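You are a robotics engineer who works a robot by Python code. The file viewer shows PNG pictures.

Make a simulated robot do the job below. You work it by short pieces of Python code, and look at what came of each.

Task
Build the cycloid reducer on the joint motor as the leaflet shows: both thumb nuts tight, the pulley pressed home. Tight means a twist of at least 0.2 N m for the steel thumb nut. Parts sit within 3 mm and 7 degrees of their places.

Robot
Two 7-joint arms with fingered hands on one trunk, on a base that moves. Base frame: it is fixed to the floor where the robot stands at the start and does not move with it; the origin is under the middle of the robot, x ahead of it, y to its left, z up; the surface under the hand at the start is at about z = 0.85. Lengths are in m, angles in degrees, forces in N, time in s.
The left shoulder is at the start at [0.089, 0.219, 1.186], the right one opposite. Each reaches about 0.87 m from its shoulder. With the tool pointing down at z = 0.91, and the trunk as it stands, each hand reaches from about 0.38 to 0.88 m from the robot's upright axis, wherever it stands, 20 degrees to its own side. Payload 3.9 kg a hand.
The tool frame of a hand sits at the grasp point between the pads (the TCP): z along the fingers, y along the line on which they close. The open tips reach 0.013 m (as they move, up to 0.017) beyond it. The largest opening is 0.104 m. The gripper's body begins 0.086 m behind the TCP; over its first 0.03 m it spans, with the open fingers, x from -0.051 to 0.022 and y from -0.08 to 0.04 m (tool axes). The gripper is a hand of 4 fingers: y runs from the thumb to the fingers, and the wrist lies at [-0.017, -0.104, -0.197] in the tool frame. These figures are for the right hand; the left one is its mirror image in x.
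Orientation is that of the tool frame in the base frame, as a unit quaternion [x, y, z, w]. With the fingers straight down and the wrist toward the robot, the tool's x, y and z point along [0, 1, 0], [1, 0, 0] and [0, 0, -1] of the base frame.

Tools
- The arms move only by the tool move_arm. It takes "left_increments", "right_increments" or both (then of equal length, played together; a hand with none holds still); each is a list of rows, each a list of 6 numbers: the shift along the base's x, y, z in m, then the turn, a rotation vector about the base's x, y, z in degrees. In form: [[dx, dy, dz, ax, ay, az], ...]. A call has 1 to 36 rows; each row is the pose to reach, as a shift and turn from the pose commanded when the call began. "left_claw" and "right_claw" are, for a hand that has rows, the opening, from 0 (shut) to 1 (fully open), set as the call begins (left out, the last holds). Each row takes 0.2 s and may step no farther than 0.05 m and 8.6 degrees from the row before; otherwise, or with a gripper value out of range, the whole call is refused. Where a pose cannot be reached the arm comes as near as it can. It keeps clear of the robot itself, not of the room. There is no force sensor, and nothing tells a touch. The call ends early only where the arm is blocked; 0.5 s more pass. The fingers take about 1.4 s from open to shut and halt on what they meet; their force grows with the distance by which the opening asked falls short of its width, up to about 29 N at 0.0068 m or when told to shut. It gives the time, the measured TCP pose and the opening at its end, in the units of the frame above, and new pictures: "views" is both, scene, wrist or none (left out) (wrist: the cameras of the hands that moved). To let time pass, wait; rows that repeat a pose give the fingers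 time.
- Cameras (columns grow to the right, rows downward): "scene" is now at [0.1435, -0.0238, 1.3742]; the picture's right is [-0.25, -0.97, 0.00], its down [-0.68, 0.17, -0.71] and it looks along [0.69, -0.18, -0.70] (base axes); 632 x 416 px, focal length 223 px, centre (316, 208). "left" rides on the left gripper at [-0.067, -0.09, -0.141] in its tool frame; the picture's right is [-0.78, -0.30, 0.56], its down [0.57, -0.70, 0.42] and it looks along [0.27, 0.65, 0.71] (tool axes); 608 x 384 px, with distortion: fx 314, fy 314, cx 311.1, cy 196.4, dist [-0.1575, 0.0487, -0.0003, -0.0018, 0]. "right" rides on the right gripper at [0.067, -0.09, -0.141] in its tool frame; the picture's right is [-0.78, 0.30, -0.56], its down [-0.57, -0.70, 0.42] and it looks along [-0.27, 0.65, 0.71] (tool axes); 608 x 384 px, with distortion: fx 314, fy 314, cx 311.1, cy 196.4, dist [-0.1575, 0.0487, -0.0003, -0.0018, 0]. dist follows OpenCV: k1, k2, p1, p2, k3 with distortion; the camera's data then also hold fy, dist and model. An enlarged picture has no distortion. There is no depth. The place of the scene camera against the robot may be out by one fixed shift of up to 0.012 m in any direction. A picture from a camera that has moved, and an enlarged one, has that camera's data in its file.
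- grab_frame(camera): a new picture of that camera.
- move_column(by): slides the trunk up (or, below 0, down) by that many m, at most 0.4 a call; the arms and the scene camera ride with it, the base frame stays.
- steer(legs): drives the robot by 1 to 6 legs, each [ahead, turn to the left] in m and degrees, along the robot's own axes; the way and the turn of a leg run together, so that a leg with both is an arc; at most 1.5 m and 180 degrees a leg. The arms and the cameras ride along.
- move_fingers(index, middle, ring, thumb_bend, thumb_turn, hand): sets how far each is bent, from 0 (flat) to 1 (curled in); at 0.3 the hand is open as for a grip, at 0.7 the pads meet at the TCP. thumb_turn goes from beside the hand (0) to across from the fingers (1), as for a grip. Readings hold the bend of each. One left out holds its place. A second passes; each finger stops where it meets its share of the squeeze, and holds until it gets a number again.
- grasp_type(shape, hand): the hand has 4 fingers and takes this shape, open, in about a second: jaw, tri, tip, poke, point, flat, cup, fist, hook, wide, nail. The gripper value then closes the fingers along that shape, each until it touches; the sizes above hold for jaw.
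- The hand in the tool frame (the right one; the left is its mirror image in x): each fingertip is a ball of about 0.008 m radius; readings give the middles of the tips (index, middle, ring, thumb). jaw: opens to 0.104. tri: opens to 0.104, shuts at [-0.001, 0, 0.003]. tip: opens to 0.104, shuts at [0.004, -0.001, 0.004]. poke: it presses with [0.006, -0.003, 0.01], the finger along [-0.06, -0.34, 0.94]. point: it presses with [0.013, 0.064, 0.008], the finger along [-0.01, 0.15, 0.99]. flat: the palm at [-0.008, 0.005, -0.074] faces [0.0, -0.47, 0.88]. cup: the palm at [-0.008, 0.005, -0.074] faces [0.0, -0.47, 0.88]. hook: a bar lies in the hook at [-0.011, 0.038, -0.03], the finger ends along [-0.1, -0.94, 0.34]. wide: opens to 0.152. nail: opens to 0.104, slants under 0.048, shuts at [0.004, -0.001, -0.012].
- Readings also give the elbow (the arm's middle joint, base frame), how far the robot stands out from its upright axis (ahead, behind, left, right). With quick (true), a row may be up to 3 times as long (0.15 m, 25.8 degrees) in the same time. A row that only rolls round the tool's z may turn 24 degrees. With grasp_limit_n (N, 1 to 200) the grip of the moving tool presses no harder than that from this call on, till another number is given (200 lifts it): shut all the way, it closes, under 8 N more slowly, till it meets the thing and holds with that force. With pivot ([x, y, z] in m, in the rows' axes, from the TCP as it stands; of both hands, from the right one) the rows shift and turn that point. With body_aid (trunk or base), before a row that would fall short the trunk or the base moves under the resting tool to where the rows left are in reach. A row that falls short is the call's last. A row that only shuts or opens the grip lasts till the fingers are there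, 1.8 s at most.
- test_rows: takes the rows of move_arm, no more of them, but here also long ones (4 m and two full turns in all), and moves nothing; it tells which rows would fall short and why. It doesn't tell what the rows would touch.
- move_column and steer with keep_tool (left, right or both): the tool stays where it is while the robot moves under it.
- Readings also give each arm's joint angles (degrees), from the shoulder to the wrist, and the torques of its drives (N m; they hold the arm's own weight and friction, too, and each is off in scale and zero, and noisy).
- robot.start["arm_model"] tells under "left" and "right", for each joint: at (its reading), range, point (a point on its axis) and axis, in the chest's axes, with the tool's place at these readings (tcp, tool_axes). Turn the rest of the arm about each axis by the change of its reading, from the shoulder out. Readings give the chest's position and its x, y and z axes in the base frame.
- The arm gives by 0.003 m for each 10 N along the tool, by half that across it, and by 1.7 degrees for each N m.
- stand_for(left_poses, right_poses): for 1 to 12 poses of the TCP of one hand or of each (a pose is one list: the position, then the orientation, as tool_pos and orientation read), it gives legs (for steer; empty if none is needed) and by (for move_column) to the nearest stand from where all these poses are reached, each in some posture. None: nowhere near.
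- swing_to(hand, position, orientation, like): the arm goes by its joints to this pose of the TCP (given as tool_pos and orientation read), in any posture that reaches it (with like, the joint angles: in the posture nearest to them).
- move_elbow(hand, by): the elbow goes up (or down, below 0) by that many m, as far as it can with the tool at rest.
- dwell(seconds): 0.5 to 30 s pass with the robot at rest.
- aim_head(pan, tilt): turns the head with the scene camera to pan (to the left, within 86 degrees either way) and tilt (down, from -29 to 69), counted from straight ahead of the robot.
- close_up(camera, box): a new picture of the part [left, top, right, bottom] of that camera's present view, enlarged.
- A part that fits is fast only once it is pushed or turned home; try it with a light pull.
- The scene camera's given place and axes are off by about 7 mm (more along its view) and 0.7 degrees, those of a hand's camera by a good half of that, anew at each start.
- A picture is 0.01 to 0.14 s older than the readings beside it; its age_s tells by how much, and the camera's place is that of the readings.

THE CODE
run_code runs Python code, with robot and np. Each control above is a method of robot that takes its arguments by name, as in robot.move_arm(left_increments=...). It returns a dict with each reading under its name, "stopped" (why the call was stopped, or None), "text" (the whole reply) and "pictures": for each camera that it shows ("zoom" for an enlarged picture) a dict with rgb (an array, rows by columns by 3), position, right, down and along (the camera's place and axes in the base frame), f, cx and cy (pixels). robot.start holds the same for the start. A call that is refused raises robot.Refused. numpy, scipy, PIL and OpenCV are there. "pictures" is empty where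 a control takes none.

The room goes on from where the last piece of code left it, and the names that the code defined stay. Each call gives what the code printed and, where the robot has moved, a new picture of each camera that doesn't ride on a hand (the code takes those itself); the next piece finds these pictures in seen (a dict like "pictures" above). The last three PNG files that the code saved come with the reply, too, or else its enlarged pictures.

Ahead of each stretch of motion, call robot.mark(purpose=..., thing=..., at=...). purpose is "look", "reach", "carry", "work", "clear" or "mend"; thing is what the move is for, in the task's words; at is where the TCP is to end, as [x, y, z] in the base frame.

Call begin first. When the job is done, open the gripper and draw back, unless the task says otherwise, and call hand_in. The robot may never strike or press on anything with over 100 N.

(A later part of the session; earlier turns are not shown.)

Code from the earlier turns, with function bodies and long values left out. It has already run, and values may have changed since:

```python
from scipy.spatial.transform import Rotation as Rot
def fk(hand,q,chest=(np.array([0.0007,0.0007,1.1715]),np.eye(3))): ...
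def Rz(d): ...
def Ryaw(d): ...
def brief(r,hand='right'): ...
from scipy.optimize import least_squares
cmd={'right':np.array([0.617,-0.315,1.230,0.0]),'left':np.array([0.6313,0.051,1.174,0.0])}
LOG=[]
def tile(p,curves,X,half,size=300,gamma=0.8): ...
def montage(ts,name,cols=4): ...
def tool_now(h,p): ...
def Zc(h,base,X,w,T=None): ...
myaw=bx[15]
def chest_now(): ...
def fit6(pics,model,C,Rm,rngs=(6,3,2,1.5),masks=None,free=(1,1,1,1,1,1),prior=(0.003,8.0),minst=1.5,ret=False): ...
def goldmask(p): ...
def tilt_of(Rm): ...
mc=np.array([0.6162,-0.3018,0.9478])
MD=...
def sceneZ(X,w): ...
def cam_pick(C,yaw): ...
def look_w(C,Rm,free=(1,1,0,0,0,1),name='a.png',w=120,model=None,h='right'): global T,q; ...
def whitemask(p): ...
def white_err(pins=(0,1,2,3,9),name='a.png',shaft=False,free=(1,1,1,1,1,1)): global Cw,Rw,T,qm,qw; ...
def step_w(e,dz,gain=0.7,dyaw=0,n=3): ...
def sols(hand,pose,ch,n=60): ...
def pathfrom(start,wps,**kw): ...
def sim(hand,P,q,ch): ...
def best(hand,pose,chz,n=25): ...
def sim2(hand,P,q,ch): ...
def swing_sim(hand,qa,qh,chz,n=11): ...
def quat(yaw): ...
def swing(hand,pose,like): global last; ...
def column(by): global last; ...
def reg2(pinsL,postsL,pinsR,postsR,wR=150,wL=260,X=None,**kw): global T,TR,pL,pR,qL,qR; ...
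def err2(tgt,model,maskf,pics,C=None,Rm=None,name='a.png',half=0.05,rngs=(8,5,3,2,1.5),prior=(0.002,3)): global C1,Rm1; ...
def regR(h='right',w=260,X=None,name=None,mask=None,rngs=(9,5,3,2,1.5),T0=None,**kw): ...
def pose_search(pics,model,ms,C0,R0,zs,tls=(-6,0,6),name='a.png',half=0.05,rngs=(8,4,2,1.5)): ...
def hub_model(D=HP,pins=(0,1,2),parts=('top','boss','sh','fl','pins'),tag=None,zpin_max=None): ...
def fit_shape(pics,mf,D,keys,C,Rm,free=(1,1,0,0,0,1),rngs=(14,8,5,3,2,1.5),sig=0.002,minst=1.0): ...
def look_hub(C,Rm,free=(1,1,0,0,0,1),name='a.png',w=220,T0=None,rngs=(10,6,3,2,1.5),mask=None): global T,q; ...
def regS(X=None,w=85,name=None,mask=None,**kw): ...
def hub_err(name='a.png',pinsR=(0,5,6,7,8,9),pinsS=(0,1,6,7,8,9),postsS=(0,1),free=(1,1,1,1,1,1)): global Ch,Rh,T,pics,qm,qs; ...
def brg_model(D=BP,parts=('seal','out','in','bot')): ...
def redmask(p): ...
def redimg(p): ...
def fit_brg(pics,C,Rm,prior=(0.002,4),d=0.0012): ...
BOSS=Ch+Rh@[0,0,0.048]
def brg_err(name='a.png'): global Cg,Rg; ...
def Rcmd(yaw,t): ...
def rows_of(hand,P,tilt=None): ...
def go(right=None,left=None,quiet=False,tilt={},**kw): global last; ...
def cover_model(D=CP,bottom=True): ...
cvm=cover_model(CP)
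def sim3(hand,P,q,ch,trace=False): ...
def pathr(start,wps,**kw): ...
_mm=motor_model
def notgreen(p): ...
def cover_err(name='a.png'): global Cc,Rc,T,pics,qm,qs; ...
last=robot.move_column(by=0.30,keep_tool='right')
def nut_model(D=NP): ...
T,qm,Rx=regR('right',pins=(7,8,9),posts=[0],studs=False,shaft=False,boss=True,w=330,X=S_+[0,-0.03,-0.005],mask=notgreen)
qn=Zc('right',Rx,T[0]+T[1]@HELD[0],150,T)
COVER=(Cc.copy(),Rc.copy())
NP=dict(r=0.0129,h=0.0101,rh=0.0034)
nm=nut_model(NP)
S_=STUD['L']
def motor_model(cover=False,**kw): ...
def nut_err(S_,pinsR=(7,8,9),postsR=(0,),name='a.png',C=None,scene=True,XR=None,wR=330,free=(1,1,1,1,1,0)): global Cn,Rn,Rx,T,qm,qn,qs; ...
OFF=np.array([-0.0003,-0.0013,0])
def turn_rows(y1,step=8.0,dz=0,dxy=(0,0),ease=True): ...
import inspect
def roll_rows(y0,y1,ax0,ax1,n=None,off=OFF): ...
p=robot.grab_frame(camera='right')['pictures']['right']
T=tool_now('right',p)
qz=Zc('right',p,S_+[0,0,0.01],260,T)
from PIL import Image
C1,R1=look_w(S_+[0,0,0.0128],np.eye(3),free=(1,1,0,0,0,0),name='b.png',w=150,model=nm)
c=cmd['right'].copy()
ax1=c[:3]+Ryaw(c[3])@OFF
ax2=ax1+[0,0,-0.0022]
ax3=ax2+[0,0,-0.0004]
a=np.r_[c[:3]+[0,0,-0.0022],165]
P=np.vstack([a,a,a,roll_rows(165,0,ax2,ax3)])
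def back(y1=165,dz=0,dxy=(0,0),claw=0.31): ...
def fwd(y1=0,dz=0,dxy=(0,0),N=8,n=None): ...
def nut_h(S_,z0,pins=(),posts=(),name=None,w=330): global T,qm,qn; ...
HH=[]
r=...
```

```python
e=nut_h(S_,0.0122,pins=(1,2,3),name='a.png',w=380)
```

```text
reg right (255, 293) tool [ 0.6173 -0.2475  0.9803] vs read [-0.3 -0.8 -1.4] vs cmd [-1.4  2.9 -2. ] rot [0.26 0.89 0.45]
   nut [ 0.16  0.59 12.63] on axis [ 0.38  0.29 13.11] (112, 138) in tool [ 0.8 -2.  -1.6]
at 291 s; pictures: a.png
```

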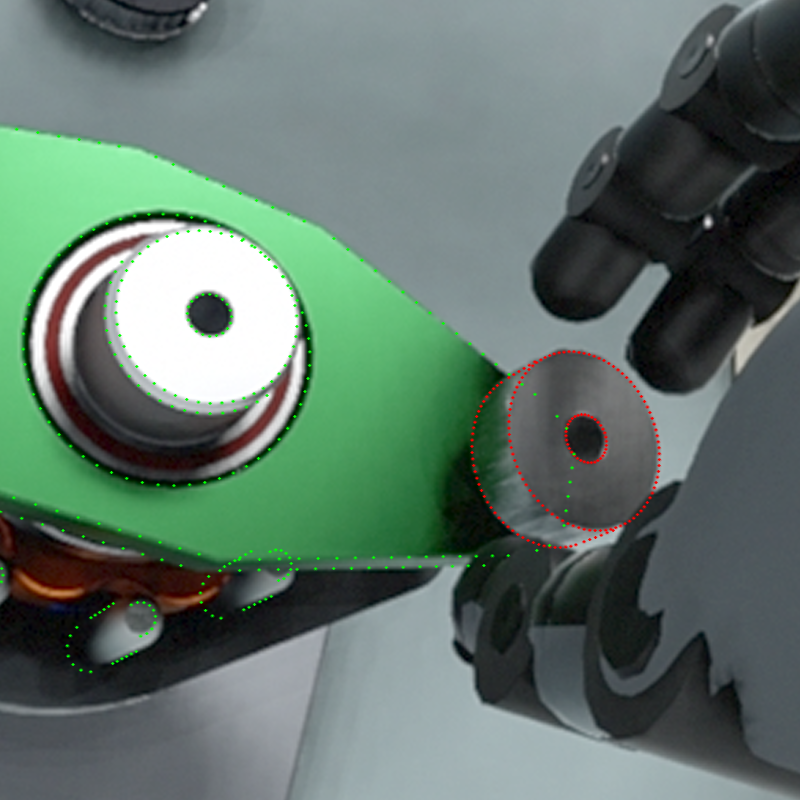

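```python
HH=[e]
for k in range(3):
    r=fwd(0,dz=-0.0005)
    print('   tips',r['right_fingertips'],'chest',r['chest position'][2],'q',r['right_joint angles'])
    back(165,dz=0.0001)
    HH.append(nut_h(S_,HH[-1][2]-0.0005,pins=(1,2,3),w=380,name='b.png' if k==2 else None))
```

```text
right t 293.7 cmd [ 0.6213 -0.2502  0.9818  0.    ] err mm [-0.7  1.9 -1.9] rot [-0.08  0.08 -0.16] grip 0.0188 tau [9.71, 7.94, 8.23, 3.01, -1.33, 0.63, 0.11]
   tips [[0.0084, 0.0146, 0.003], [-0.0112, 0.0127, 0.0034], [-0.0297, -0.0051, -0.0643], [-0.0001, -0.021, 0.0024]] chest 1.2805 q [24.1, 79.5, -48.2, 131.0, 31.3, -60.1, 70.3]
right t 296.9 cmd [  0.6186  -0.2504   0.9819 165.    ] err mm [-0.5  2.2 -0.3] rot [ 0.41  0.03 -0.27] grip 0.0337 tau [15.57, 7.19, 7.73, 2.01, -0.08, -0.58, -0.04]
reg right (254, 307) tool [ 0.6184 -0.2476  0.9793] vs read [ 0.3 -0.2 -1.7] vs cmd [-0.3  2.8 -2.6] rot [ 0.28  0.93 -0.1 ]
   nut [ 0.16  0.58 12.24] on axis [ 0.38  0.29 12.71] (121, 153) in tool [ 1.  -0.9 -2.2]
right t 299.9 cmd [ 0.6213 -0.2502  0.9814  0.    ] err mm [-0.6 -0.  -2. ] rot [ 0.    0.16 -0.16] grip 0.0168 tau [8.85, 8.83, 8.93, 1.9, -1.54, 0.04, 0.01]
   tips [[0.0083, 0.0152, 0.0039], [-0.0113, 0.0137, 0.0039], [-0.0295, -0.0049, -0.0631], [0.0002, -0.02, 0.0033]] chest 1.2803 q [25.8, 81.0, -50.2, 131.3, 31.7, -59.0, 71.5]
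right t 303.2 cmd [  0.6186  -0.2504   0.9815 165.    ] err mm [-3.2  1.3  0.3] rot [0.27 0.21 0.05] grip 0.032 tau [15.31, 6.15, 7.62, 1.16, -0.19, -0.5, 0.09]
reg right (243, 296) tool [ 0.616  -0.2484  0.9794] vs read [ 0.2  0.1 -1.9] vs cmd [-2.6  2.  -2.1] rot [0.09 1.19 0.44]
   nut [ 0.04  0.62 11.75] on axis [ 0.33  0.24 12.35] (97, 129) in tool [-0.3 -2.9 -1.8]
right t 306.1 cmd [ 0.6213 -0.2502  0.981   0.    ] err mm [-1.1  1.9 -2. ] rot [ 0.    0.   -0.16] grip 0.0165 tau [8.51, 7.93, 7.46, 3.14, -1.13, 0.13, 0.04]
   tips [[0.0086, 0.0144, 0.0052], [-0.0111, 0.0134, 0.0042], [-0.0305, -0.0049, -0.0642], [-0.0018, -0.0212, 0.0038]] chest 1.2796 q [25.7, 81.0, -50.0, 131.4, 31.7, -59.1, 71.3]
right t 309.2 cmd [  0.6186  -0.2504   0.9811 165.    ] err mm [ 0.4  3.4 -1. ] rot [ 0.23 -0.11  0.05] grip 0.0331 tau [14.9, 7.4, 7.68, 1.38, -0.17, -0.51, 0.06]
reg right (241, 310) tool [ 0.618  -0.2482  0.9785] vs read [-0.5 -1.5 -1.6] vs cmd [-0.7  2.2 -2.6] rot [-0.11  0.85  0.41]
   nut [-0.04  0.71 11.11] on axis [ 0.31  0.24 11.86] (99, 133) in tool [ 0.3 -1.1 -2.2]
at 309 s; pictures: scene, b.png
```

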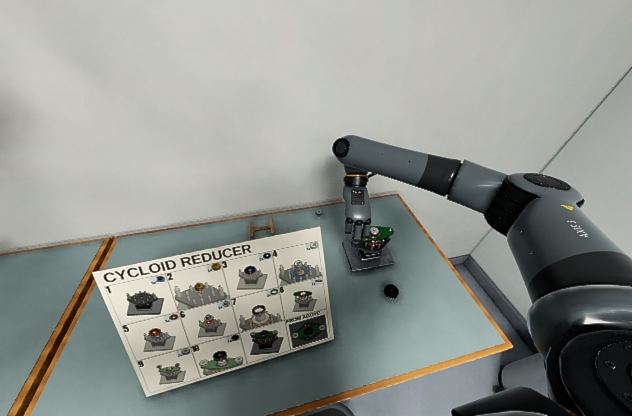

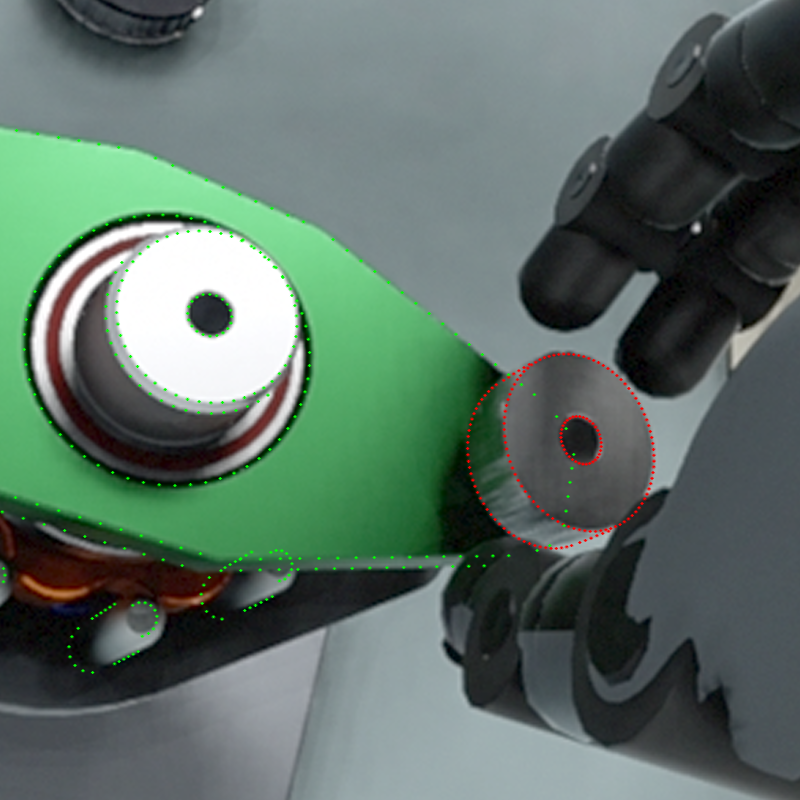

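```python
for k in range(5):
    r=fwd(0,dz=-0.0003,N=10)
    print('   tips',r['right_fingertips'],'chest',r['chest position'][2],'q',r['right_joint angles'])
    if abs(r['right_joint torques'][6])>0.22: print('torque seen'); break
    back(165,dz=0.0001)
    HH.append(nut_h(S_,HH[-1][2]-0.0008,pins=(1,2,3),w=380,name='b.png'))
    if HH[-2][2]-HH[-1][2]<0.00018: print('stopped sinking'); break
print(np.round(np.array(HH)[:,2]*1e3,2))
```

```text
right t 312.4 cmd [ 0.6213 -0.2502  0.9808  0.    ] err mm [-2.4  2.6 -0.9] rot [ 0.16 -0.16 -0.49] grip 0.0174 tau [8.85, 8.58, 8.0, 2.52, -1.37, 0.02, 0.05]
   tips [[0.0075, 0.0158, 0.0036], [-0.0114, 0.0151, 0.004], [-0.0299, -0.0047, -0.0638], [-0.0001, -0.0191, 0.0033]] chest 1.28 q [24.2, 80.5, -48.6, 131.5, 31.3, -59.3, 71.1]
right t 315.5 cmd [  0.6186  -0.2504   0.9809 165.    ] err mm [-0.1  2.3 -0.7] rot [ 0.21 -0.27  0.21] grip 0.0313 tau [15.07, 6.52, 7.23, 1.9, -0.18, -0.56, 0.08]
reg right (255, 303) tool [ 0.6184 -0.2488  0.9787] vs read [-0.  -1.6 -0.9] vs cmd [-0.2  1.6 -2.2] rot [0.21 0.72 0.44]
   nut [ 0.04  0.64 10.93] on axis [ 0.33  0.25 11.54] (107, 134) in tool [-0.1 -0.5 -1.6]
right t 318.2 cmd [ 0.6213 -0.2502  0.9806  0.    ] err mm [-1.9  2.7 -2. ] rot [ 0.08 -0.24 -0.08] grip 0.015 tau [9.13, 7.97, 7.83, 2.33, -1.4, 0.11, 0.0]
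   tips [[0.0078, 0.0138, 0.0037], [-0.0102, 0.014, 0.0032], [-0.0302, -0.0047, -0.0631], [-0.0004, -0.0197, 0.0023]] chest 1.2801 q [24.4, 80.3, -48.9, 131.4, 31.0, -59.4, 71.1]
right t 321.5 cmd [  0.6186  -0.2504   0.9807 165.    ] err mm [-2.   1.8 -1.3] rot [ 0.07 -0.09  0.05] grip 0.0325 tau [14.57, 6.65, 7.97, 1.84, 0.04, -0.44, 0.02]
reg right (246, 294) tool [ 0.6167 -0.2487  0.978 ] vs read [-0.4 -0.5 -1.2] vs cmd [-2.   1.7 -2.7] rot [-0.03  0.92  0.24]
   nut [ 0.06  0.67 10.44] on axis [ 0.36  0.26 11.09] (99, 123) in tool [-0.5 -2.3 -1.9]
right t 324.5 cmd [ 0.6213 -0.2502  0.9804  0.    ] err mm [-0.5  1.7 -2.4] rot [-0.08 -0.08  0.16] grip 0.0136 tau [9.3, 6.14, 8.17, 4.59, -0.87, 1.08, 0.26]
   tips [[0.0084, 0.0149, 0.004], [-0.0107, 0.0112, 0.0037], [-0.0304, -0.0056, -0.064], [-0.0008, -0.0197, 0.0038]] chest 1.2797 q [24.0, 79.6, -48.1, 130.9, 31.6, -59.8, 69.7]
torque seen
[13.11 12.71 12.35 11.86 11.54 11.09]
at 324 s; pictures: scene, b.png
```

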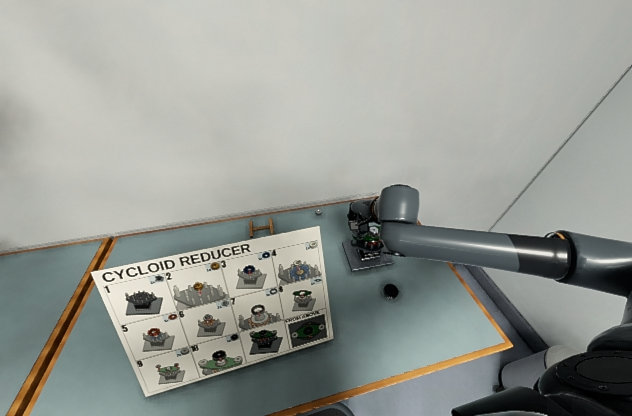

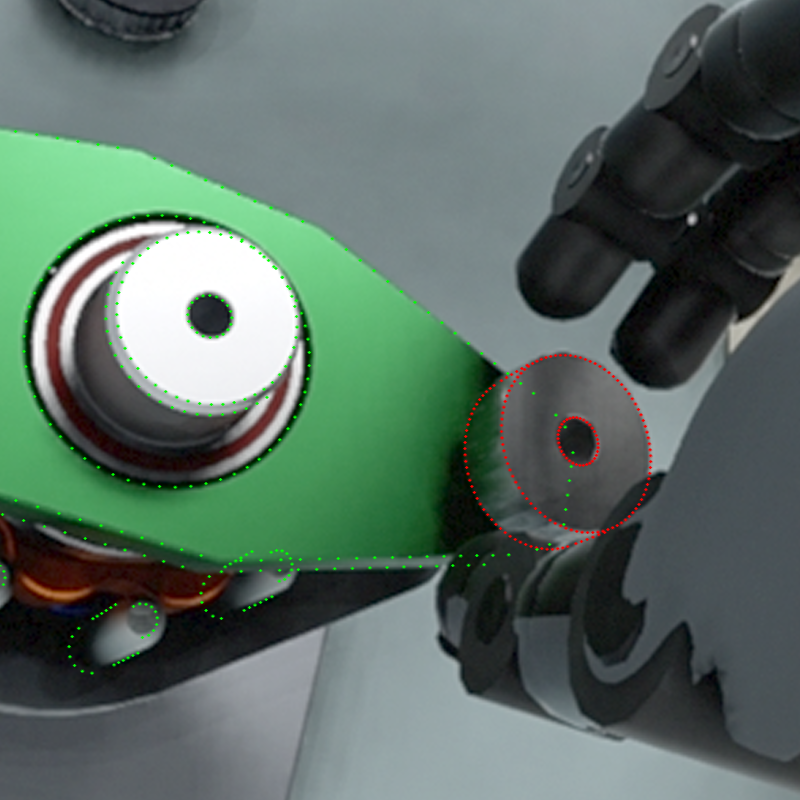

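```python
def jac(hand='right',q=None):
    q=np.array(last[hand+'_joint angles'],float) if q is None else q; ch=chest_now()
    o=fk(hand,q,ch); p,R=o[0],o[1]; J=np.zeros((6,7))
    for i in range(7):
        dq=q.copy(); dq[i]+=0.01; o2=fk(hand,dq,ch)
        J[:3,i]=(o2[0]-p)/np.radians(0.01); J[3:,i]=Rot.from_matrix(o2[1]@R.T).as_rotvec()/np.radians(0.01)
    return J
J=jac(); print(np.round(J,3))
base0=np.array([8.85,8.5,8,2.5,-1.35,0.03,0.02])
def wrench(tau,base,J):
    sig=np.array([0.6,0.6,0.5,0.5,0.12,0.1,0.05]); A=J.T/sig[:,None]; b=(np.array(tau)-base)/sig
    pr=np.diag([1/20,1/20,1/20,1/0.12,1/0.12,1/1.0]); A2=np.vstack([A,pr]); x=np.linalg.lstsq(A2,np.r_[b,np.zeros(6)],rcond=None)[0]
    return np.round(x,2),np.round(np.sqrt(np.diag(np.linalg.inv(A2.T@A2))),2)
print(wrench(last['right_joint torques'],base0,J))
print(wrench([10.22,7.2,8.84,4.76,-1.42,0.83,0.19],base0,J))
print(wrench([9.71,7.94,8.23,3.01,-1.33,0.63,0.11],base0,J))
e=nut_err(S_,pinsR=(8,9,0),name='a.png',C=S_+[0,0,0.0105])
```

```text
[[ 0.314  0.029  0.291 -0.217 -0.132  0.058  0.013]
 [ 0.132 -0.446 -0.005  0.429  0.054  0.206  0.035]
 [ 0.425  0.07   0.421  0.128 -0.125  0.048  0.01 ]
 [ 0.    -0.913  0.189  0.439  0.54   0.75   0.601]
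 [-0.955 -0.121 -0.972 -0.046  0.811 -0.344  0.   ]
 [ 0.296 -0.389 -0.142  0.897 -0.223  0.564 -0.799]]
(array([-0.31,  5.3 , -0.23,  0.03,  0.03, -0.06]), array([1.45, 0.68, 1.38, 0.11, 0.12, 0.09]))
(array([-1.26,  3.57,  3.19, -0.  , -0.01, -0.04]), array([1.45, 0.68, 1.38, 0.11, 0.12, 0.09]))
(array([ 1.67,  2.26, -0.45,  0.03,  0.01,  0.03]), array([1.45, 0.68, 1.38, 0.11, 0.12, 0.09]))
reg right (144, 173) tool [ 0.6203 -0.2507  0.9777] vs read [-0.2 -2.3 -0.3] vs cmd [-1.  -0.5 -2.7] rot [-0.48 -0.47  0.17]
reg scene (223, 272) [ 1.2  2.4 -7. ]
nut top - stud top [ 0.11 -0.13  9.55] collar bottom [ 0.36  0.14 -4.44] [-1.1 -1.1] (172, 227) in tool [ 0.0015 -0.0015 -0.0007]
at 324 s; pictures: a.png
```

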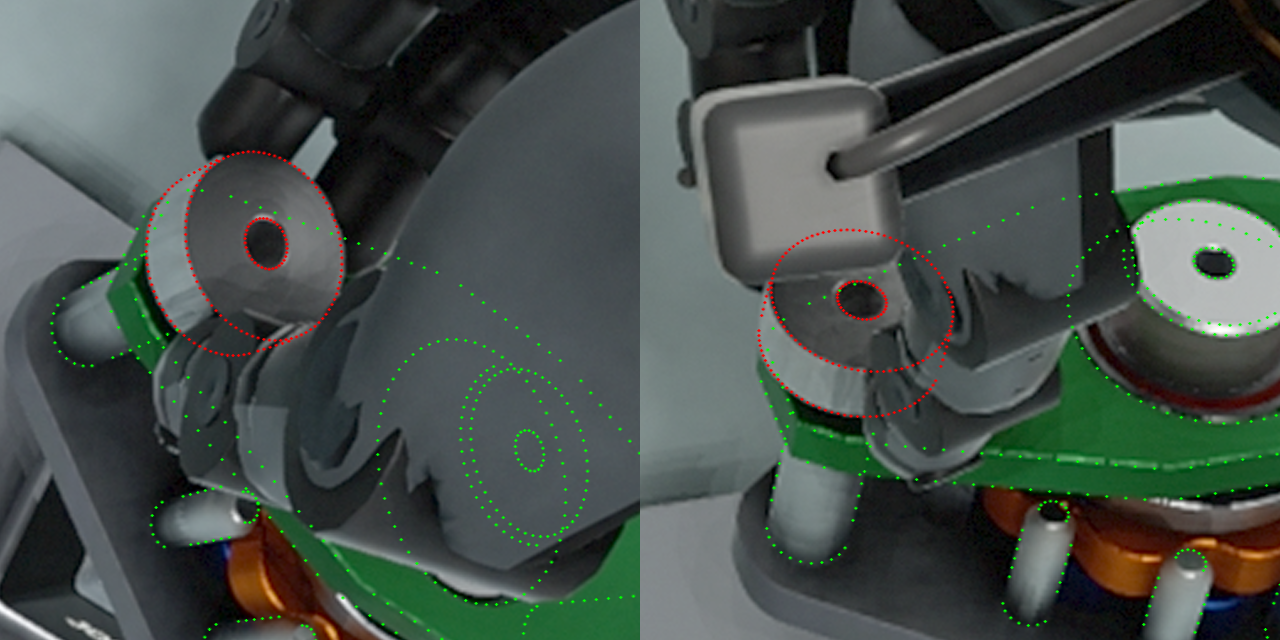

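```python
for k in range(5):
    back(165,dz=0.0001)
    HH.append(nut_h(S_,HH[-1][2]-0.0008,pins=(1,2,3),w=380,name='b.png'))
    if HH[-2][2]-HH[-1][2]<0.00018: print('stopped sinking'); break
    r=fwd(0,dz=-0.0002,N=10)
    W,sW=wrench(r['right_joint torques'],base0,jac())
    print('   tips',r['right_fingertips'],'chest',r['chest position'][2],'q',r['right_joint angles'],'wrench',W)
    if W[5]<-0.14: print('twist seen'); break
print(np.round(np.array(HH)[:,2]*1e3,2))
g=robot.grab_frame(camera='right'); print([k for k in g if k!='pictures'])
```

```text
right t 327.6 cmd [  0.6186  -0.2504   0.9805 165.    ] err mm [-1.7  1.8  0.3] rot [ 0.32 -0.04  0.14] grip 0.0307 tau [15.02, 6.5, 7.81, 1.54, -0.15, -0.59, 0.1]
reg right (237, 297) tool [ 0.6172 -0.2488  0.9785] vs read [ 0.5 -1.2 -1.4] vs cmd [-1.5  1.6 -2. ] rot [0.32 0.87 0.33]
   nut [ 0.25  0.36 10.56] on axis [ 0.33  0.24 10.73] (92, 137) in tool [-0.5 -1.7 -1.1]
right t 330.8 cmd [ 0.6213 -0.2502  0.9803  0.    ] err mm [-1.   3.2 -2.2] rot [ 0.16 -0.32 -0.16] grip 0.0182 tau [8.17, 9.69, 8.64, 1.08, -1.64, -0.51, -0.12]
   tips [[0.0077, 0.0142, 0.0041], [-0.011, 0.0147, 0.0034], [-0.0299, -0.0052, -0.0645], [-0.0001, -0.0189, 0.0024]] chest 1.2792 q [23.7, 80.0, -48.2, 131.4, 30.9, -59.6, 70.8] wrench [ 0.81 -3.04  0.04  0.01 -0.01  0.06]
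right t 333.9 cmd [  0.6186  -0.2504   0.9804 165.    ] err mm [-0.9  3.1 -2.1] rot [ 0.3  -0.2  -0.11] grip 0.0323 tau [15.15, 6.89, 7.73, 1.46, -0.17, -0.57, 0.05]
reg right (238, 306) tool [ 0.6176 -0.2481  0.9769] vs read [ 0.2 -1.  -1.6] vs cmd [-1.   2.4 -3.5] rot [0.18 0.85 0.18]
   nut [-0.16  0.74  9.22] on axis [ 0.25  0.19 10.1 ] (103, 132) in tool [ 0.5 -1.4 -2. ]
right t 337.2 cmd [ 0.6213 -0.2502  0.9802  0.    ] err mm [-2.1  2.2 -1.5] rot [ 0.41 -0.41 -0.16] grip 0.0179 tau [10.85, 7.25, 9.22, 3.52, -1.7, 0.9, 0.2]
   tips [[0.0078, 0.0148, 0.0039], [-0.0115, 0.0148, 0.0047], [-0.0302, -0.0051, -0.064], [-0.0015, -0.0188, 0.0028]] chest 1.2802 q [22.6, 78.9, -47.1, 131.1, 30.5, -60.0, 70.1] wrench [ 2.58  3.24  1.47 -0.   -0.   -0.03]
right t 340.4 cmd [  0.6186  -0.2504   0.9803 165.    ] err mm [-0.7 -0.5 -0.9] rot [-0.16  0.02 -0.02] grip 0.0322 tau [15.5, 6.22, 7.56, 1.82, -0.18, -0.54, 0.08]
reg right (234, 286) tool [ 0.6179 -0.2497  0.9763] vs read [-0.6  0.3 -3.4] vs cmd [-0.7  0.8 -4. ] rot [-0.86  2.39  0.34]
   nut [-0.68  1.08  6.74] on axis [0.12 0.1  8.34] (72, 100) in tool [-0.9 -0.6 -0.9]
right t 343.2 cmd [ 0.6213 -0.2502  0.9801  0.    ] err mm [-0.9  2.2 -0.7] rot [0.49 0.   0.  ] grip 0.0165 tau [11.0, 6.2, 9.6, 3.68, -1.87, 1.36, 0.36]
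   tips [[0.0077, 0.0155, 0.0031], [-0.0111, 0.0137, 0.003], [-0.0298, -0.0045, -0.0636], [-0.0018, -0.019, 0.0032]] chest 1.2801 q [24.7, 80.3, -49.1, 131.1, 31.6, -59.0, 70.7] wrench [ 5.25  5.31  0.28 -0.02 -0.03 -0.11]
right t 346.3 cmd [  0.6186  -0.2504   0.9802 165.    ] err mm [-1.6  2.4 -2.1] rot [ 0.32 -0.04  0.05] grip 0.0329 tau [14.39, 7.3, 8.16, 1.41, -0.17, -0.49, 0.01]
reg right (239, 281) tool [ 0.6172 -0.2482  0.9764] vs read [-0.  -0.5 -2.1] vs cmd [-1.5  2.2 -3.8] rot [-0.46  2.37  0.15]
   nut [ 0.57 -0.77  9.15] on axis [-0.03 -0.02  7.94] (72, 101) in tool [ 0.5 -1.6 -0.4]
right t 349.3 cmd [ 0.6213 -0.2502  0.98    0.    ] err mm [-2.2  2.4 -0.2] rot [ 0.16 -0.32  0.  ] grip 0.0189 tau [9.3, 7.92, 8.04, 2.87, -1.5, 0.38, 0.15]
   tips [[0.0084, 0.0157, 0.0042], [-0.0109, 0.0141, 0.0028], [-0.0305, -0.0052, -0.0637], [-0.0004, -0.0195, 0.0022]] chest 1.2796 q [24.5, 80.4, -49.1, 131.2, 31.0, -58.9, 71.0] wrench [ 1.55  1.59 -0.35 -0.02 -0.03 -0.08]
right t 352.4 cmd [  0.6186  -0.2504   0.9801 165.    ] err mm [-0.   2.6 -1.1] rot [ 0.27  0.21 -0.02] grip 0.0328 tau [14.63, 6.77, 7.8, 1.24, 0.0, -0.55, 0.03]
reg right (231, 281) tool [ 0.6178 -0.2479  0.9754] vs read [-0.3 -0.  -3.3] vs cmd [-0.8  2.5 -4.7] rot [-0.53  2.49  0.2 ]
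   nut [-0.83  1.19  5.67] on axis [0.09 0.07 7.5 ] (93, 117) in tool [ 0.8 -1.1 -0.9]
right t 355.5 cmd [ 0.6213 -0.2502  0.9799  0.    ] err mm [-2.7  1.4 -2.2] rot [ 0.08  0.08 -0.32] grip 0.0178 tau [9.92, 9.4, 8.9, 1.93, -1.81, -0.26, 0.08]
   tips [[0.0081, 0.0161, 0.0028], [-0.011, 0.0144, 0.003], [-0.0302, -0.0057, -0.0643], [-0.0011, -0.0186, 0.0028]] chest 1.2835 q [24.1, 79.9, -49.1, 130.9, 30.8, -59.4, 70.9] wrench [ 0.54 -1.64  2.3  -0.02 -0.01 -0.12]
[13.11 12.71 12.35 11.86 11.54 11.09 10.73 10.1   8.34  7.94  7.5 ]
['stopped', 'text', 'taken']
at 356 s; pictures: scene, b.png
```

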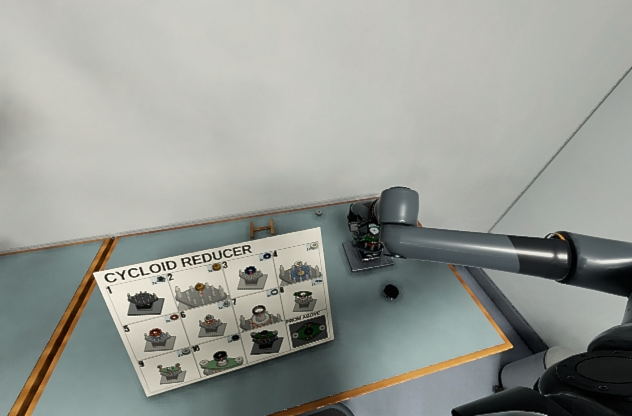

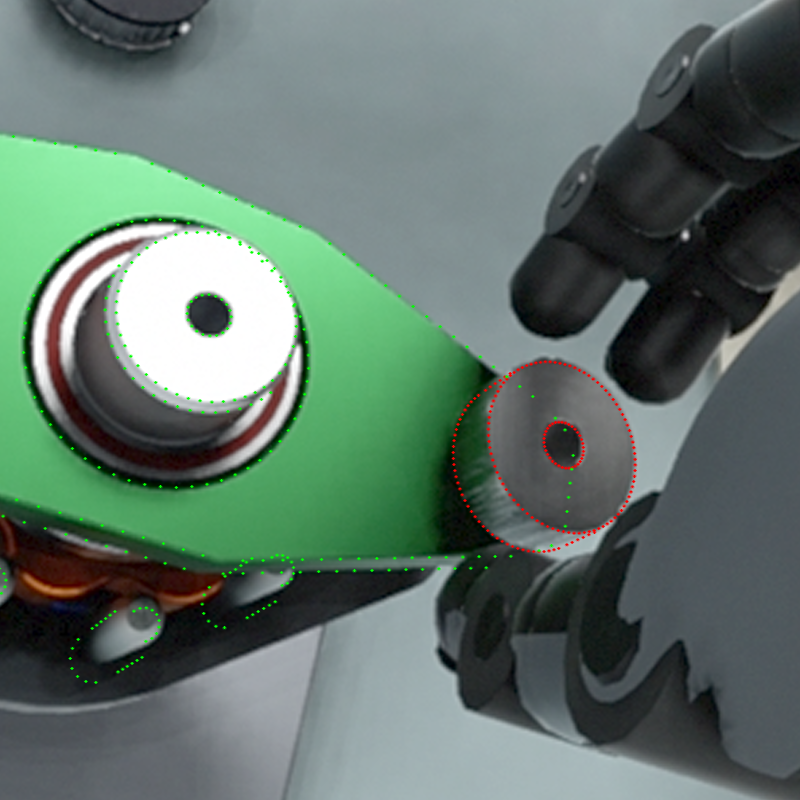

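```python
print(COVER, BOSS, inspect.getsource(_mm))
T,qm,Rx=regR('right',pins=(7,8,9,0),posts=[0],studs=False,shaft=False,boss=True,cover=False,w=330,X=0.45*S_+0.55*mc+[0,0,0.008])
qs=regS(pins=(6,7,8,9),posts=(0,1),studs=False,shaft=False,boss=True,cover=False,w=80,X=mc+[0,0,0.012])
Cc,Rc,info=fit6([qm,qs],cvm,COVER[0],Rz(myaw),rngs=(6,4,3,2,1.5),prior=(0.003,5),minst=1.0)
print('cover',np.round((Cc-mc)*1e3,2),tilt_of(Rc),info)
mm=motor_model(shaft=False,boss=True,cover=False,studs=False,pins=(6,7,8,9))
montage([tile(p,[Cc+cvm(Rc.T@(p['position']-Cc))[0]@Rc.T,(mc+mm(Rz(-myaw)@(p['position']-mc))[0]@Rz(myaw).T,1)],mc+[0,0,0.008],0.075,800,0.6) for p in [qm,qs]],'a.png',2)
s2=sceneZ(mc+[0,0,0.015],75); Image.fromarray(s2['rgb']).resize((1264,832),Image.BICUBIC).save('b.png')
```

```text
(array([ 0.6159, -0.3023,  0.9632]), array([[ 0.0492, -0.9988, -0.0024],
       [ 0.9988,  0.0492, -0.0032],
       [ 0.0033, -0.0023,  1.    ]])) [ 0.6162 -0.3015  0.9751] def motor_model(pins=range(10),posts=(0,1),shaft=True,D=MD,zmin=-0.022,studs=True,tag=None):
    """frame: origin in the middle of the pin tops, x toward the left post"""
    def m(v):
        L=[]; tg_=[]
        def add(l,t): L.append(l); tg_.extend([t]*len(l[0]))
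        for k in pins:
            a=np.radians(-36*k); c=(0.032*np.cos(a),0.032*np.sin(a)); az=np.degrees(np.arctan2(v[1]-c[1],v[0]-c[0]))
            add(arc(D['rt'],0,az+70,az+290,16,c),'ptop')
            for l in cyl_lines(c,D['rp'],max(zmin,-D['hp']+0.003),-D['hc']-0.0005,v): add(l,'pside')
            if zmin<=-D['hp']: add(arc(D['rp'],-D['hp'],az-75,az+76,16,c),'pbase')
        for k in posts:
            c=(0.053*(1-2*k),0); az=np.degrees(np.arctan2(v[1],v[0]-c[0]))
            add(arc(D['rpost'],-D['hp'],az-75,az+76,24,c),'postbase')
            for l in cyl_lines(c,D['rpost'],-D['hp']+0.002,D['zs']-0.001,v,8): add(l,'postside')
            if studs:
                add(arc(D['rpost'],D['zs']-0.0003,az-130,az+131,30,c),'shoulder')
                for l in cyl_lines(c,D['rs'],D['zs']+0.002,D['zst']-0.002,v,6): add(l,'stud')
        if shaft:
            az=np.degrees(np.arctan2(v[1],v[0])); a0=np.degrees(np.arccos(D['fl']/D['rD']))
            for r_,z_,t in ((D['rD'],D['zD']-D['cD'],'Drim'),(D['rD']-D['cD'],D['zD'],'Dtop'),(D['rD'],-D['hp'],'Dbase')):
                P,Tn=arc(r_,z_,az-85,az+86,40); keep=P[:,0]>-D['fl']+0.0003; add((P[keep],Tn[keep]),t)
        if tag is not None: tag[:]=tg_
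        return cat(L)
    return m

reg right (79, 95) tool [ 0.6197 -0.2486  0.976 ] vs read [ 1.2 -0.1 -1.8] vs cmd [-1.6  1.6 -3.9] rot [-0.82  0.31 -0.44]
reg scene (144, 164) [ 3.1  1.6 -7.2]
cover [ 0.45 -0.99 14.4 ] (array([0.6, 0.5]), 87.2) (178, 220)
at 356 s; pictures: a.png, b.png
```

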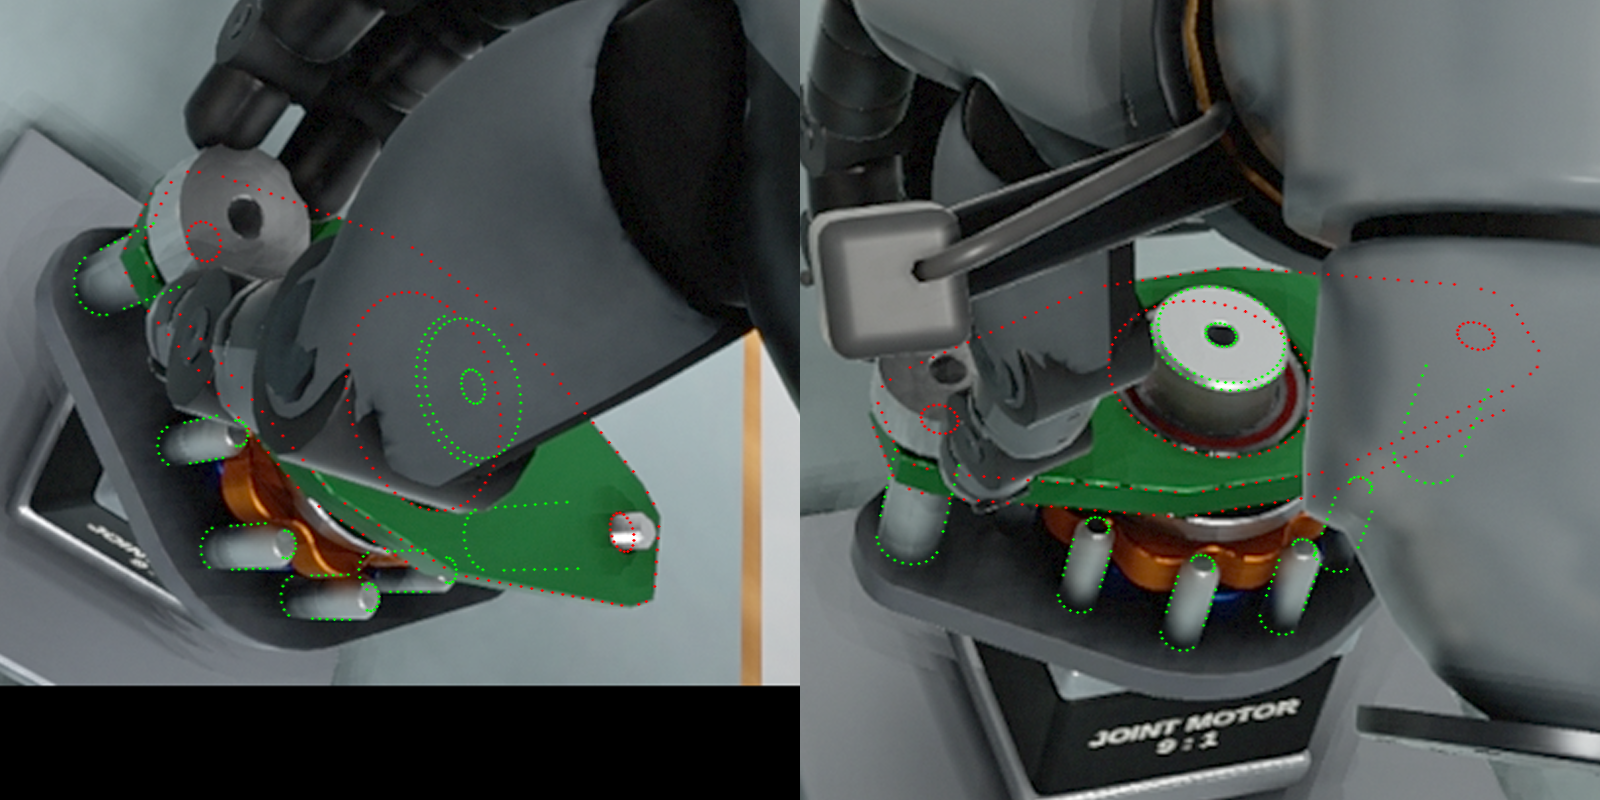

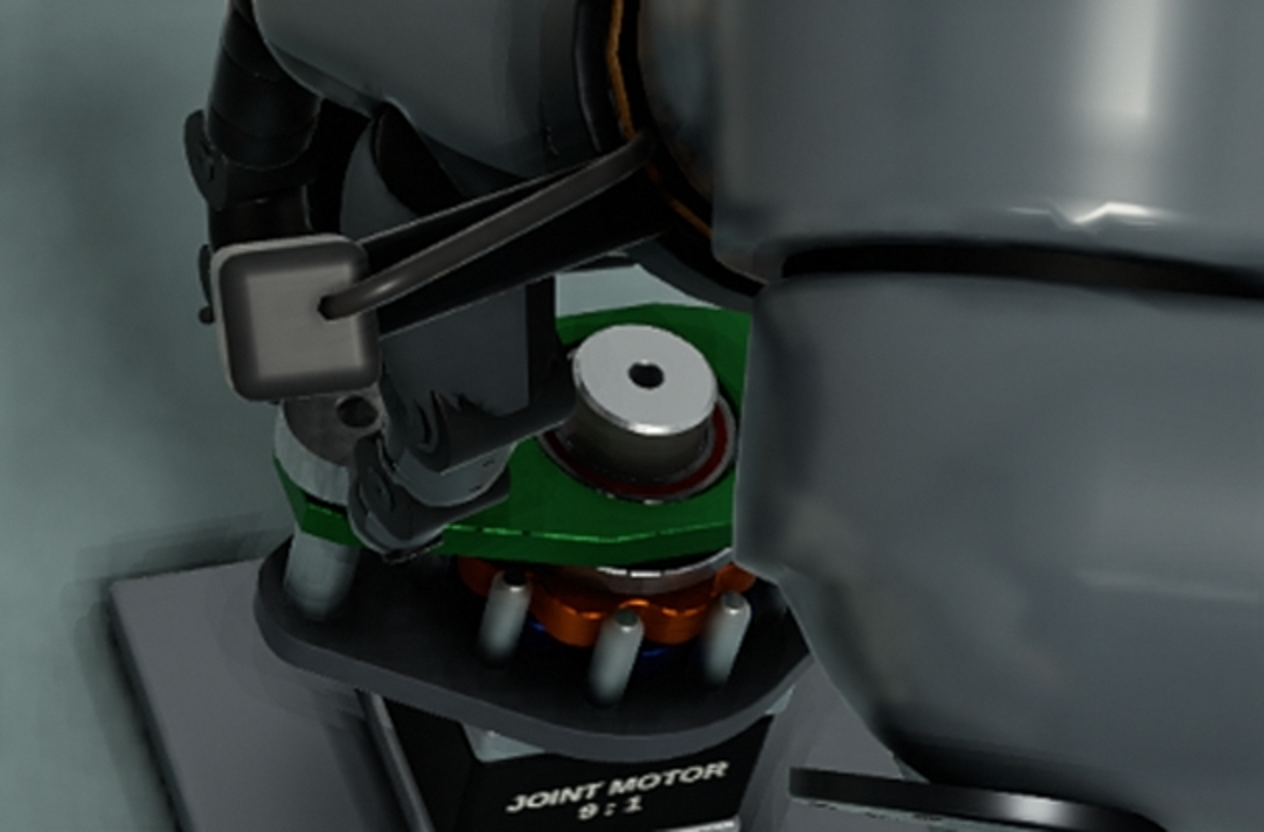

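```python
qn=Zc('right',Rx,S_+[0,0,0.008],150,T)
out=[fit6([qn,qs],nm,S_+[0,0,0.008+z],np.eye(3),rngs=(8,5,3,2,1.5),free=(1,1,1,0,0,0),prior=(0.002,3),minst=1.0) for z in (-0.0015,0,0.0015)]
for o in out: print(np.round((o[0]-S_)*1e3,2),o[2])
print(MD, (S_-mc)*1e3)
Cn=max(out,key=lambda o:o[2][0])[0]
montage([tile(p,[Cn+nm((p['position']-Cn))[0]],S_,0.03,700,0.6) for p in [qn,qs]],'a.png',2)
for i in range(3):
    g=robot.grab_frame(camera='right'); print(g['text'][:200])
```

```text
[-0.06  0.45  7.98] (143, 218)
[-0.02  0.41  7.9 ] (142, 218)
[-0.01  0.36  7.88] (141, 221)
{'rp': 0.0035, 'rt': 0.0021, 'hc': 0.003, 'hp': 0.022, 'rpost': 0.006, 'zs': 0.007, 'rs': 0.003, 'zst': 0.021, 'rD': 0.0049, 'zD': -0.0028, 'cD': 0.0009, 'fl': 0.0034, 'rpil': 0.0025} [ 2.4434 52.7365 21.    ]
taken
taken
taken
at 356 s; pictures: a.png
```

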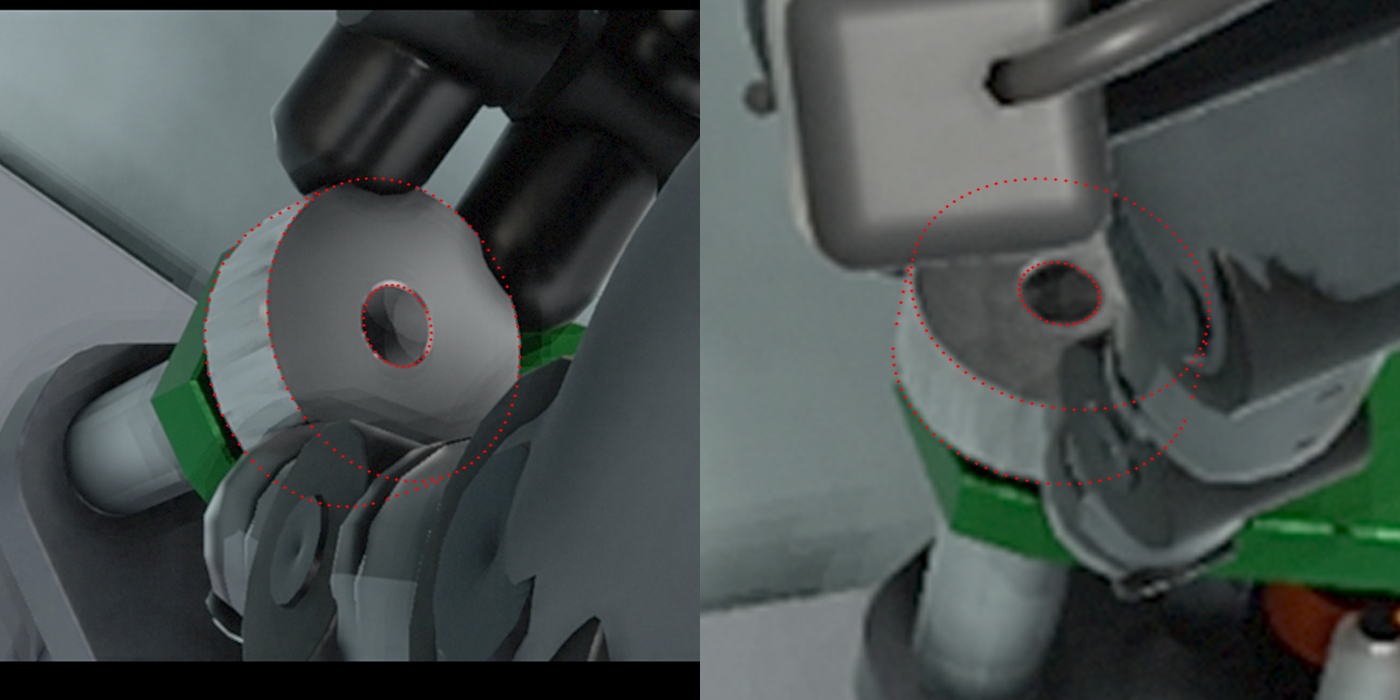

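```python
D=[]
for l in LOG:
    r=l['r']
    if 'right_joint torques' not in r: continue
    q=np.array(r['right_joint angles'],float); ch=(np.array(r['chest position']),np.array(r['chest axes']).T)
    p,R,pts,axs=fk('right',q,ch); D.append((q,p,R,pts,axs,np.array(r['right_joint torques']),r['time']))
print(len(D))
def feat(p,R,pts,axs,i):
    # gravity torque on joint i of a mass at the tool with first moment h (tool frame), and forearm mass
    g=np.array([0,0,9.81]); a=axs[i]
    return np.r_[a@np.cross(p-pts[i],g),[a@np.cross(R[:,k],g) for k in range(3)],a@np.cross(pts[5]-pts[i],g),a@np.cross(pts[3]-pts[i],g) if i<3 else 0,a@np.cross(axs[4],g) if i<5 else 0,1]
GC={}
for i in range(7):
    A=np.array([feat(*d[1:5],i) for d in D]); b=np.array([d[5][i] for d in D])
    s=least_squares(lambda x:np.r_[A@x-b,1e-3*x],np.linalg.lstsq(A,b,rcond=1e-4)[0],loss='cauchy',f_scale=[.5,.5,.4,.3,.1,.08,.05][i])
    GC[i]=s.x; res=A@s.x-b; print(i+1,np.round(s.x,2),'mad',np.round(1.48*np.median(np.abs(res)),3))
def free_tau(r):
    q=np.array(r['right_joint angles'],float); ch=(np.array(r['chest position']),np.array(r['chest axes']).T); o=fk('right',q,ch)
    return np.array([feat(*o,i)@GC[i] for i in range(7)])
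def wr(rs):
    rs=rs if isinstance(rs,list) else [rs]
    tau=np.mean([r['right_joint torques'] for r in rs],0); b=free_tau(rs[-1]); W,s=wrench(tau,b,jac(q=np.array(rs[-1]['right_joint angles'],float)))
    return W,np.round(tau-b,2)
for l in LOG[-24:]:
    r=l['r']; print(r['time'],l['cmd']['right'][3],*wr(r))
```

```text
143
1 [ 65.62  -1.06  -6.79 -17.95 -63.     1.97  -0.05  -1.78] mad 0.461
2 [-23.7    0.38   2.54   4.46  25.32   3.1    0.27   0.41] mad 0.411
3 [ 34.42  -0.56  -3.52  -7.82 -32.61   4.42   0.1   -0.37] mad 0.278
4 [  5.02  -0.08  -0.46 -11.6   -3.25   0.     0.17   0.47] mad 0.301
5 [ 5.27 -0.08 -0.48 -1.28 -3.82  0.    0.    0.08] mad 0.074
6 [-0.14  0.01  0.09 -1.45  0.    0.    0.   -0.01] mad 0.095
7 [ 0.   -0.38 -0.19  0.14 -2.73  0.    0.    2.27] mad 0.048
284.8 165.0 [ 0.29 -0.06  0.87 -0.02  0.   -0.02] [ 0.54  0.01  0.22 -0.   -0.06 -0.03  0.03]
287.6 0.0 [-0.99 -1.62  1.32  0.01  0.02  0.01] [ 0.57  1.08  0.04 -0.37 -0.06 -0.31 -0.06]
290.7 165.0 [ 0.23  0.22 -1.43  0.01 -0.   -0.05] [-0.74 -0.18 -0.1  -0.03 -0.02  0.19  0.01]
293.7 0.0 [ 2.04  0.78  0.09  0.02  0.01 -0.  ] [ 1.21  0.1   0.39 -0.15 -0.19  0.3   0.07]
296.9 165.0 [-0.03  0.17  0.99  0.01 -0.02  0.08] [ 0.62  0.46  0.07  0.52  0.06 -0.05 -0.07]
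299.9 0.0 [ 1.41 -1.91  1.03  0.01 -0.    0.01] [ 0.27  0.93  1.08 -1.02 -0.41 -0.26 -0.04]
303.2 165.0 [ 0.08  0.01 -0.01 -0.04  0.02 -0.04] [ 0.17 -0.53 -0.09 -0.33 -0.04 -0.02  0.06]
306.1 0.0 [-1.02 -0.45  0.47 -0.03 -0.01 -0.05] [ 0.    0.04 -0.38  0.14 -0.   -0.19 -0.  ]
309.2 165.0 [ 0.17 -0.42  0.1   0.05 -0.   -0.04] [ 0.01  0.69  0.02 -0.21 -0.03  0.01  0.01]
312.4 0.0 [-0.03 -1.21  1.2  -0.01 -0.01 -0.05] [ 0.55  0.67  0.22 -0.35 -0.24 -0.24  0.  ]
315.5 165.0 [-0.08  0.14 -0.13 -0.05 -0.01 -0.01] [ 0.27 -0.22 -0.39  0.3  -0.04  0.    0.04]
318.2 0.0 [ 1.38 -0.91  0.05 -0.04 -0.    0.  ] [ 0.87  0.1   0.06 -0.67 -0.27 -0.17 -0.04]
321.5 165.0 [-0.34  0.5  -0.01  0.03 -0.   -0.01] [-0.35 -0.05  0.29  0.19  0.18  0.06 -0.03]
324.5 0.0 [ 0.09  3.71  0.18  0.01  0.03 -0.1 ] [ 0.72 -1.72  0.3   1.37  0.27  0.72  0.22]
327.6 165.0 [-0.01  0.11  0.53 -0.03  0.   -0.05] [ 0.23 -0.25  0.18 -0.02 -0.   -0.02  0.07]
330.8 0.0 [ 1.09 -4.36  0.91 -0.01 -0.    0.03] [-0.08  1.81  0.87 -1.96 -0.51 -0.79 -0.16]
333.9 165.0 [ 0.29 -0.05  0.55  0.    0.   -0.02] [ 0.41  0.14  0.12 -0.11 -0.03  0.01  0.01]
337.2 0.0 [ 2.82  2.    2.43 -0.01  0.   -0.04] [ 2.68 -0.58  1.48  0.55 -0.56  0.66  0.16]
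340.4 165.0 [ 0.06  0.18  0.45 -0.06  0.    0.02] [ 0.52 -0.48 -0.11  0.12 -0.04 -0.05  0.03]
343.2 0.0 [ 5.05  4.09  1.3  -0.03 -0.04 -0.11] [ 2.47 -1.7   1.76  0.89 -0.73  1.1   0.3 ]
346.3 165.0 [ 0.16 -0.32 -0.11  0.06 -0.01 -0.02] [-0.58  0.58  0.49 -0.06 -0.03  0.03 -0.02]
349.3 0.0 [ 1.66  0.39  0.73 -0.03 -0.03 -0.1 ] [ 1.09  0.02  0.28 -0.03 -0.38  0.12  0.11]
352.4 165.0 [-0.43  0.03  0.    0.05  0.01 -0.02] [-0.32  0.04  0.13 -0.31  0.14 -0.03 -0.01]
355.5 0.0 [ 0.99 -3.17  2.7  -0.03 -0.02 -0.15] [ 1.32  1.51  1.05 -1.27 -0.67 -0.6   0.03]
at 356 s; pictures: none, as the robot has not moved
```

```python
back(165,dz=0.0001)
HH.append(nut_h(S_,0.0078,pins=(1,2,3),w=380,name='b.png'))
r=fwd(94,N=18); print('tips',r['right_fingertips'],r['right_bend'],*wr(r))
p=robot.grab_frame(camera='right')['pictures']['right']; T=tool_now('right',p); q=Zc('right',p,S_+[0,0,0.008],150,T); Image.fromarray(q['rgb']).save('a.png')
```

```text
right t 358.6 cmd [  0.6186  -0.2504   0.98   165.    ] err mm [-0.1  1.2 -2.1] rot [ 0.3  -0.2  -0.11] grip 0.0323 tau [14.98, 6.56, 7.38, 1.07, -0.16, -0.53, 0.04]
reg right (239, 281) tool [ 0.6183 -0.248   0.9757] vs read [-0.3  0.7 -2.4] vs cmd [-0.4  2.4 -4.3] rot [-0.36  1.75  0.22]
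   nut [-0.45  0.25  7.07] on axis [-0.15 -0.12  7.68] (93, 118) in tool [ 1.1 -0.5 -0.8]
right t 360.8 cmd [ 0.6196 -0.2492  0.98   94.    ] err mm [ 0.2  2.  -0.5] rot [ 0.11  0.12 -0.1 ] grip 0.0195 tau [12.18, 7.45, 9.25, 2.74, 0.86, 0.4, 0.21]
tips [[0.0083, 0.0155, 0.0032], [-0.0112, 0.0131, 0.0034], [-0.0303, -0.006, -0.0632], [-0.0027, -0.018, 0.0025]] [0.65, 0.67, 1.0, 0.61, 1.0] [-1.28  3.22  1.76  0.02 -0.03 -0.12] [ 0.41 -0.89  0.72  1.66  0.87  0.23  0.17]
at 361 s; pictures: scene, b.png, a.png
```

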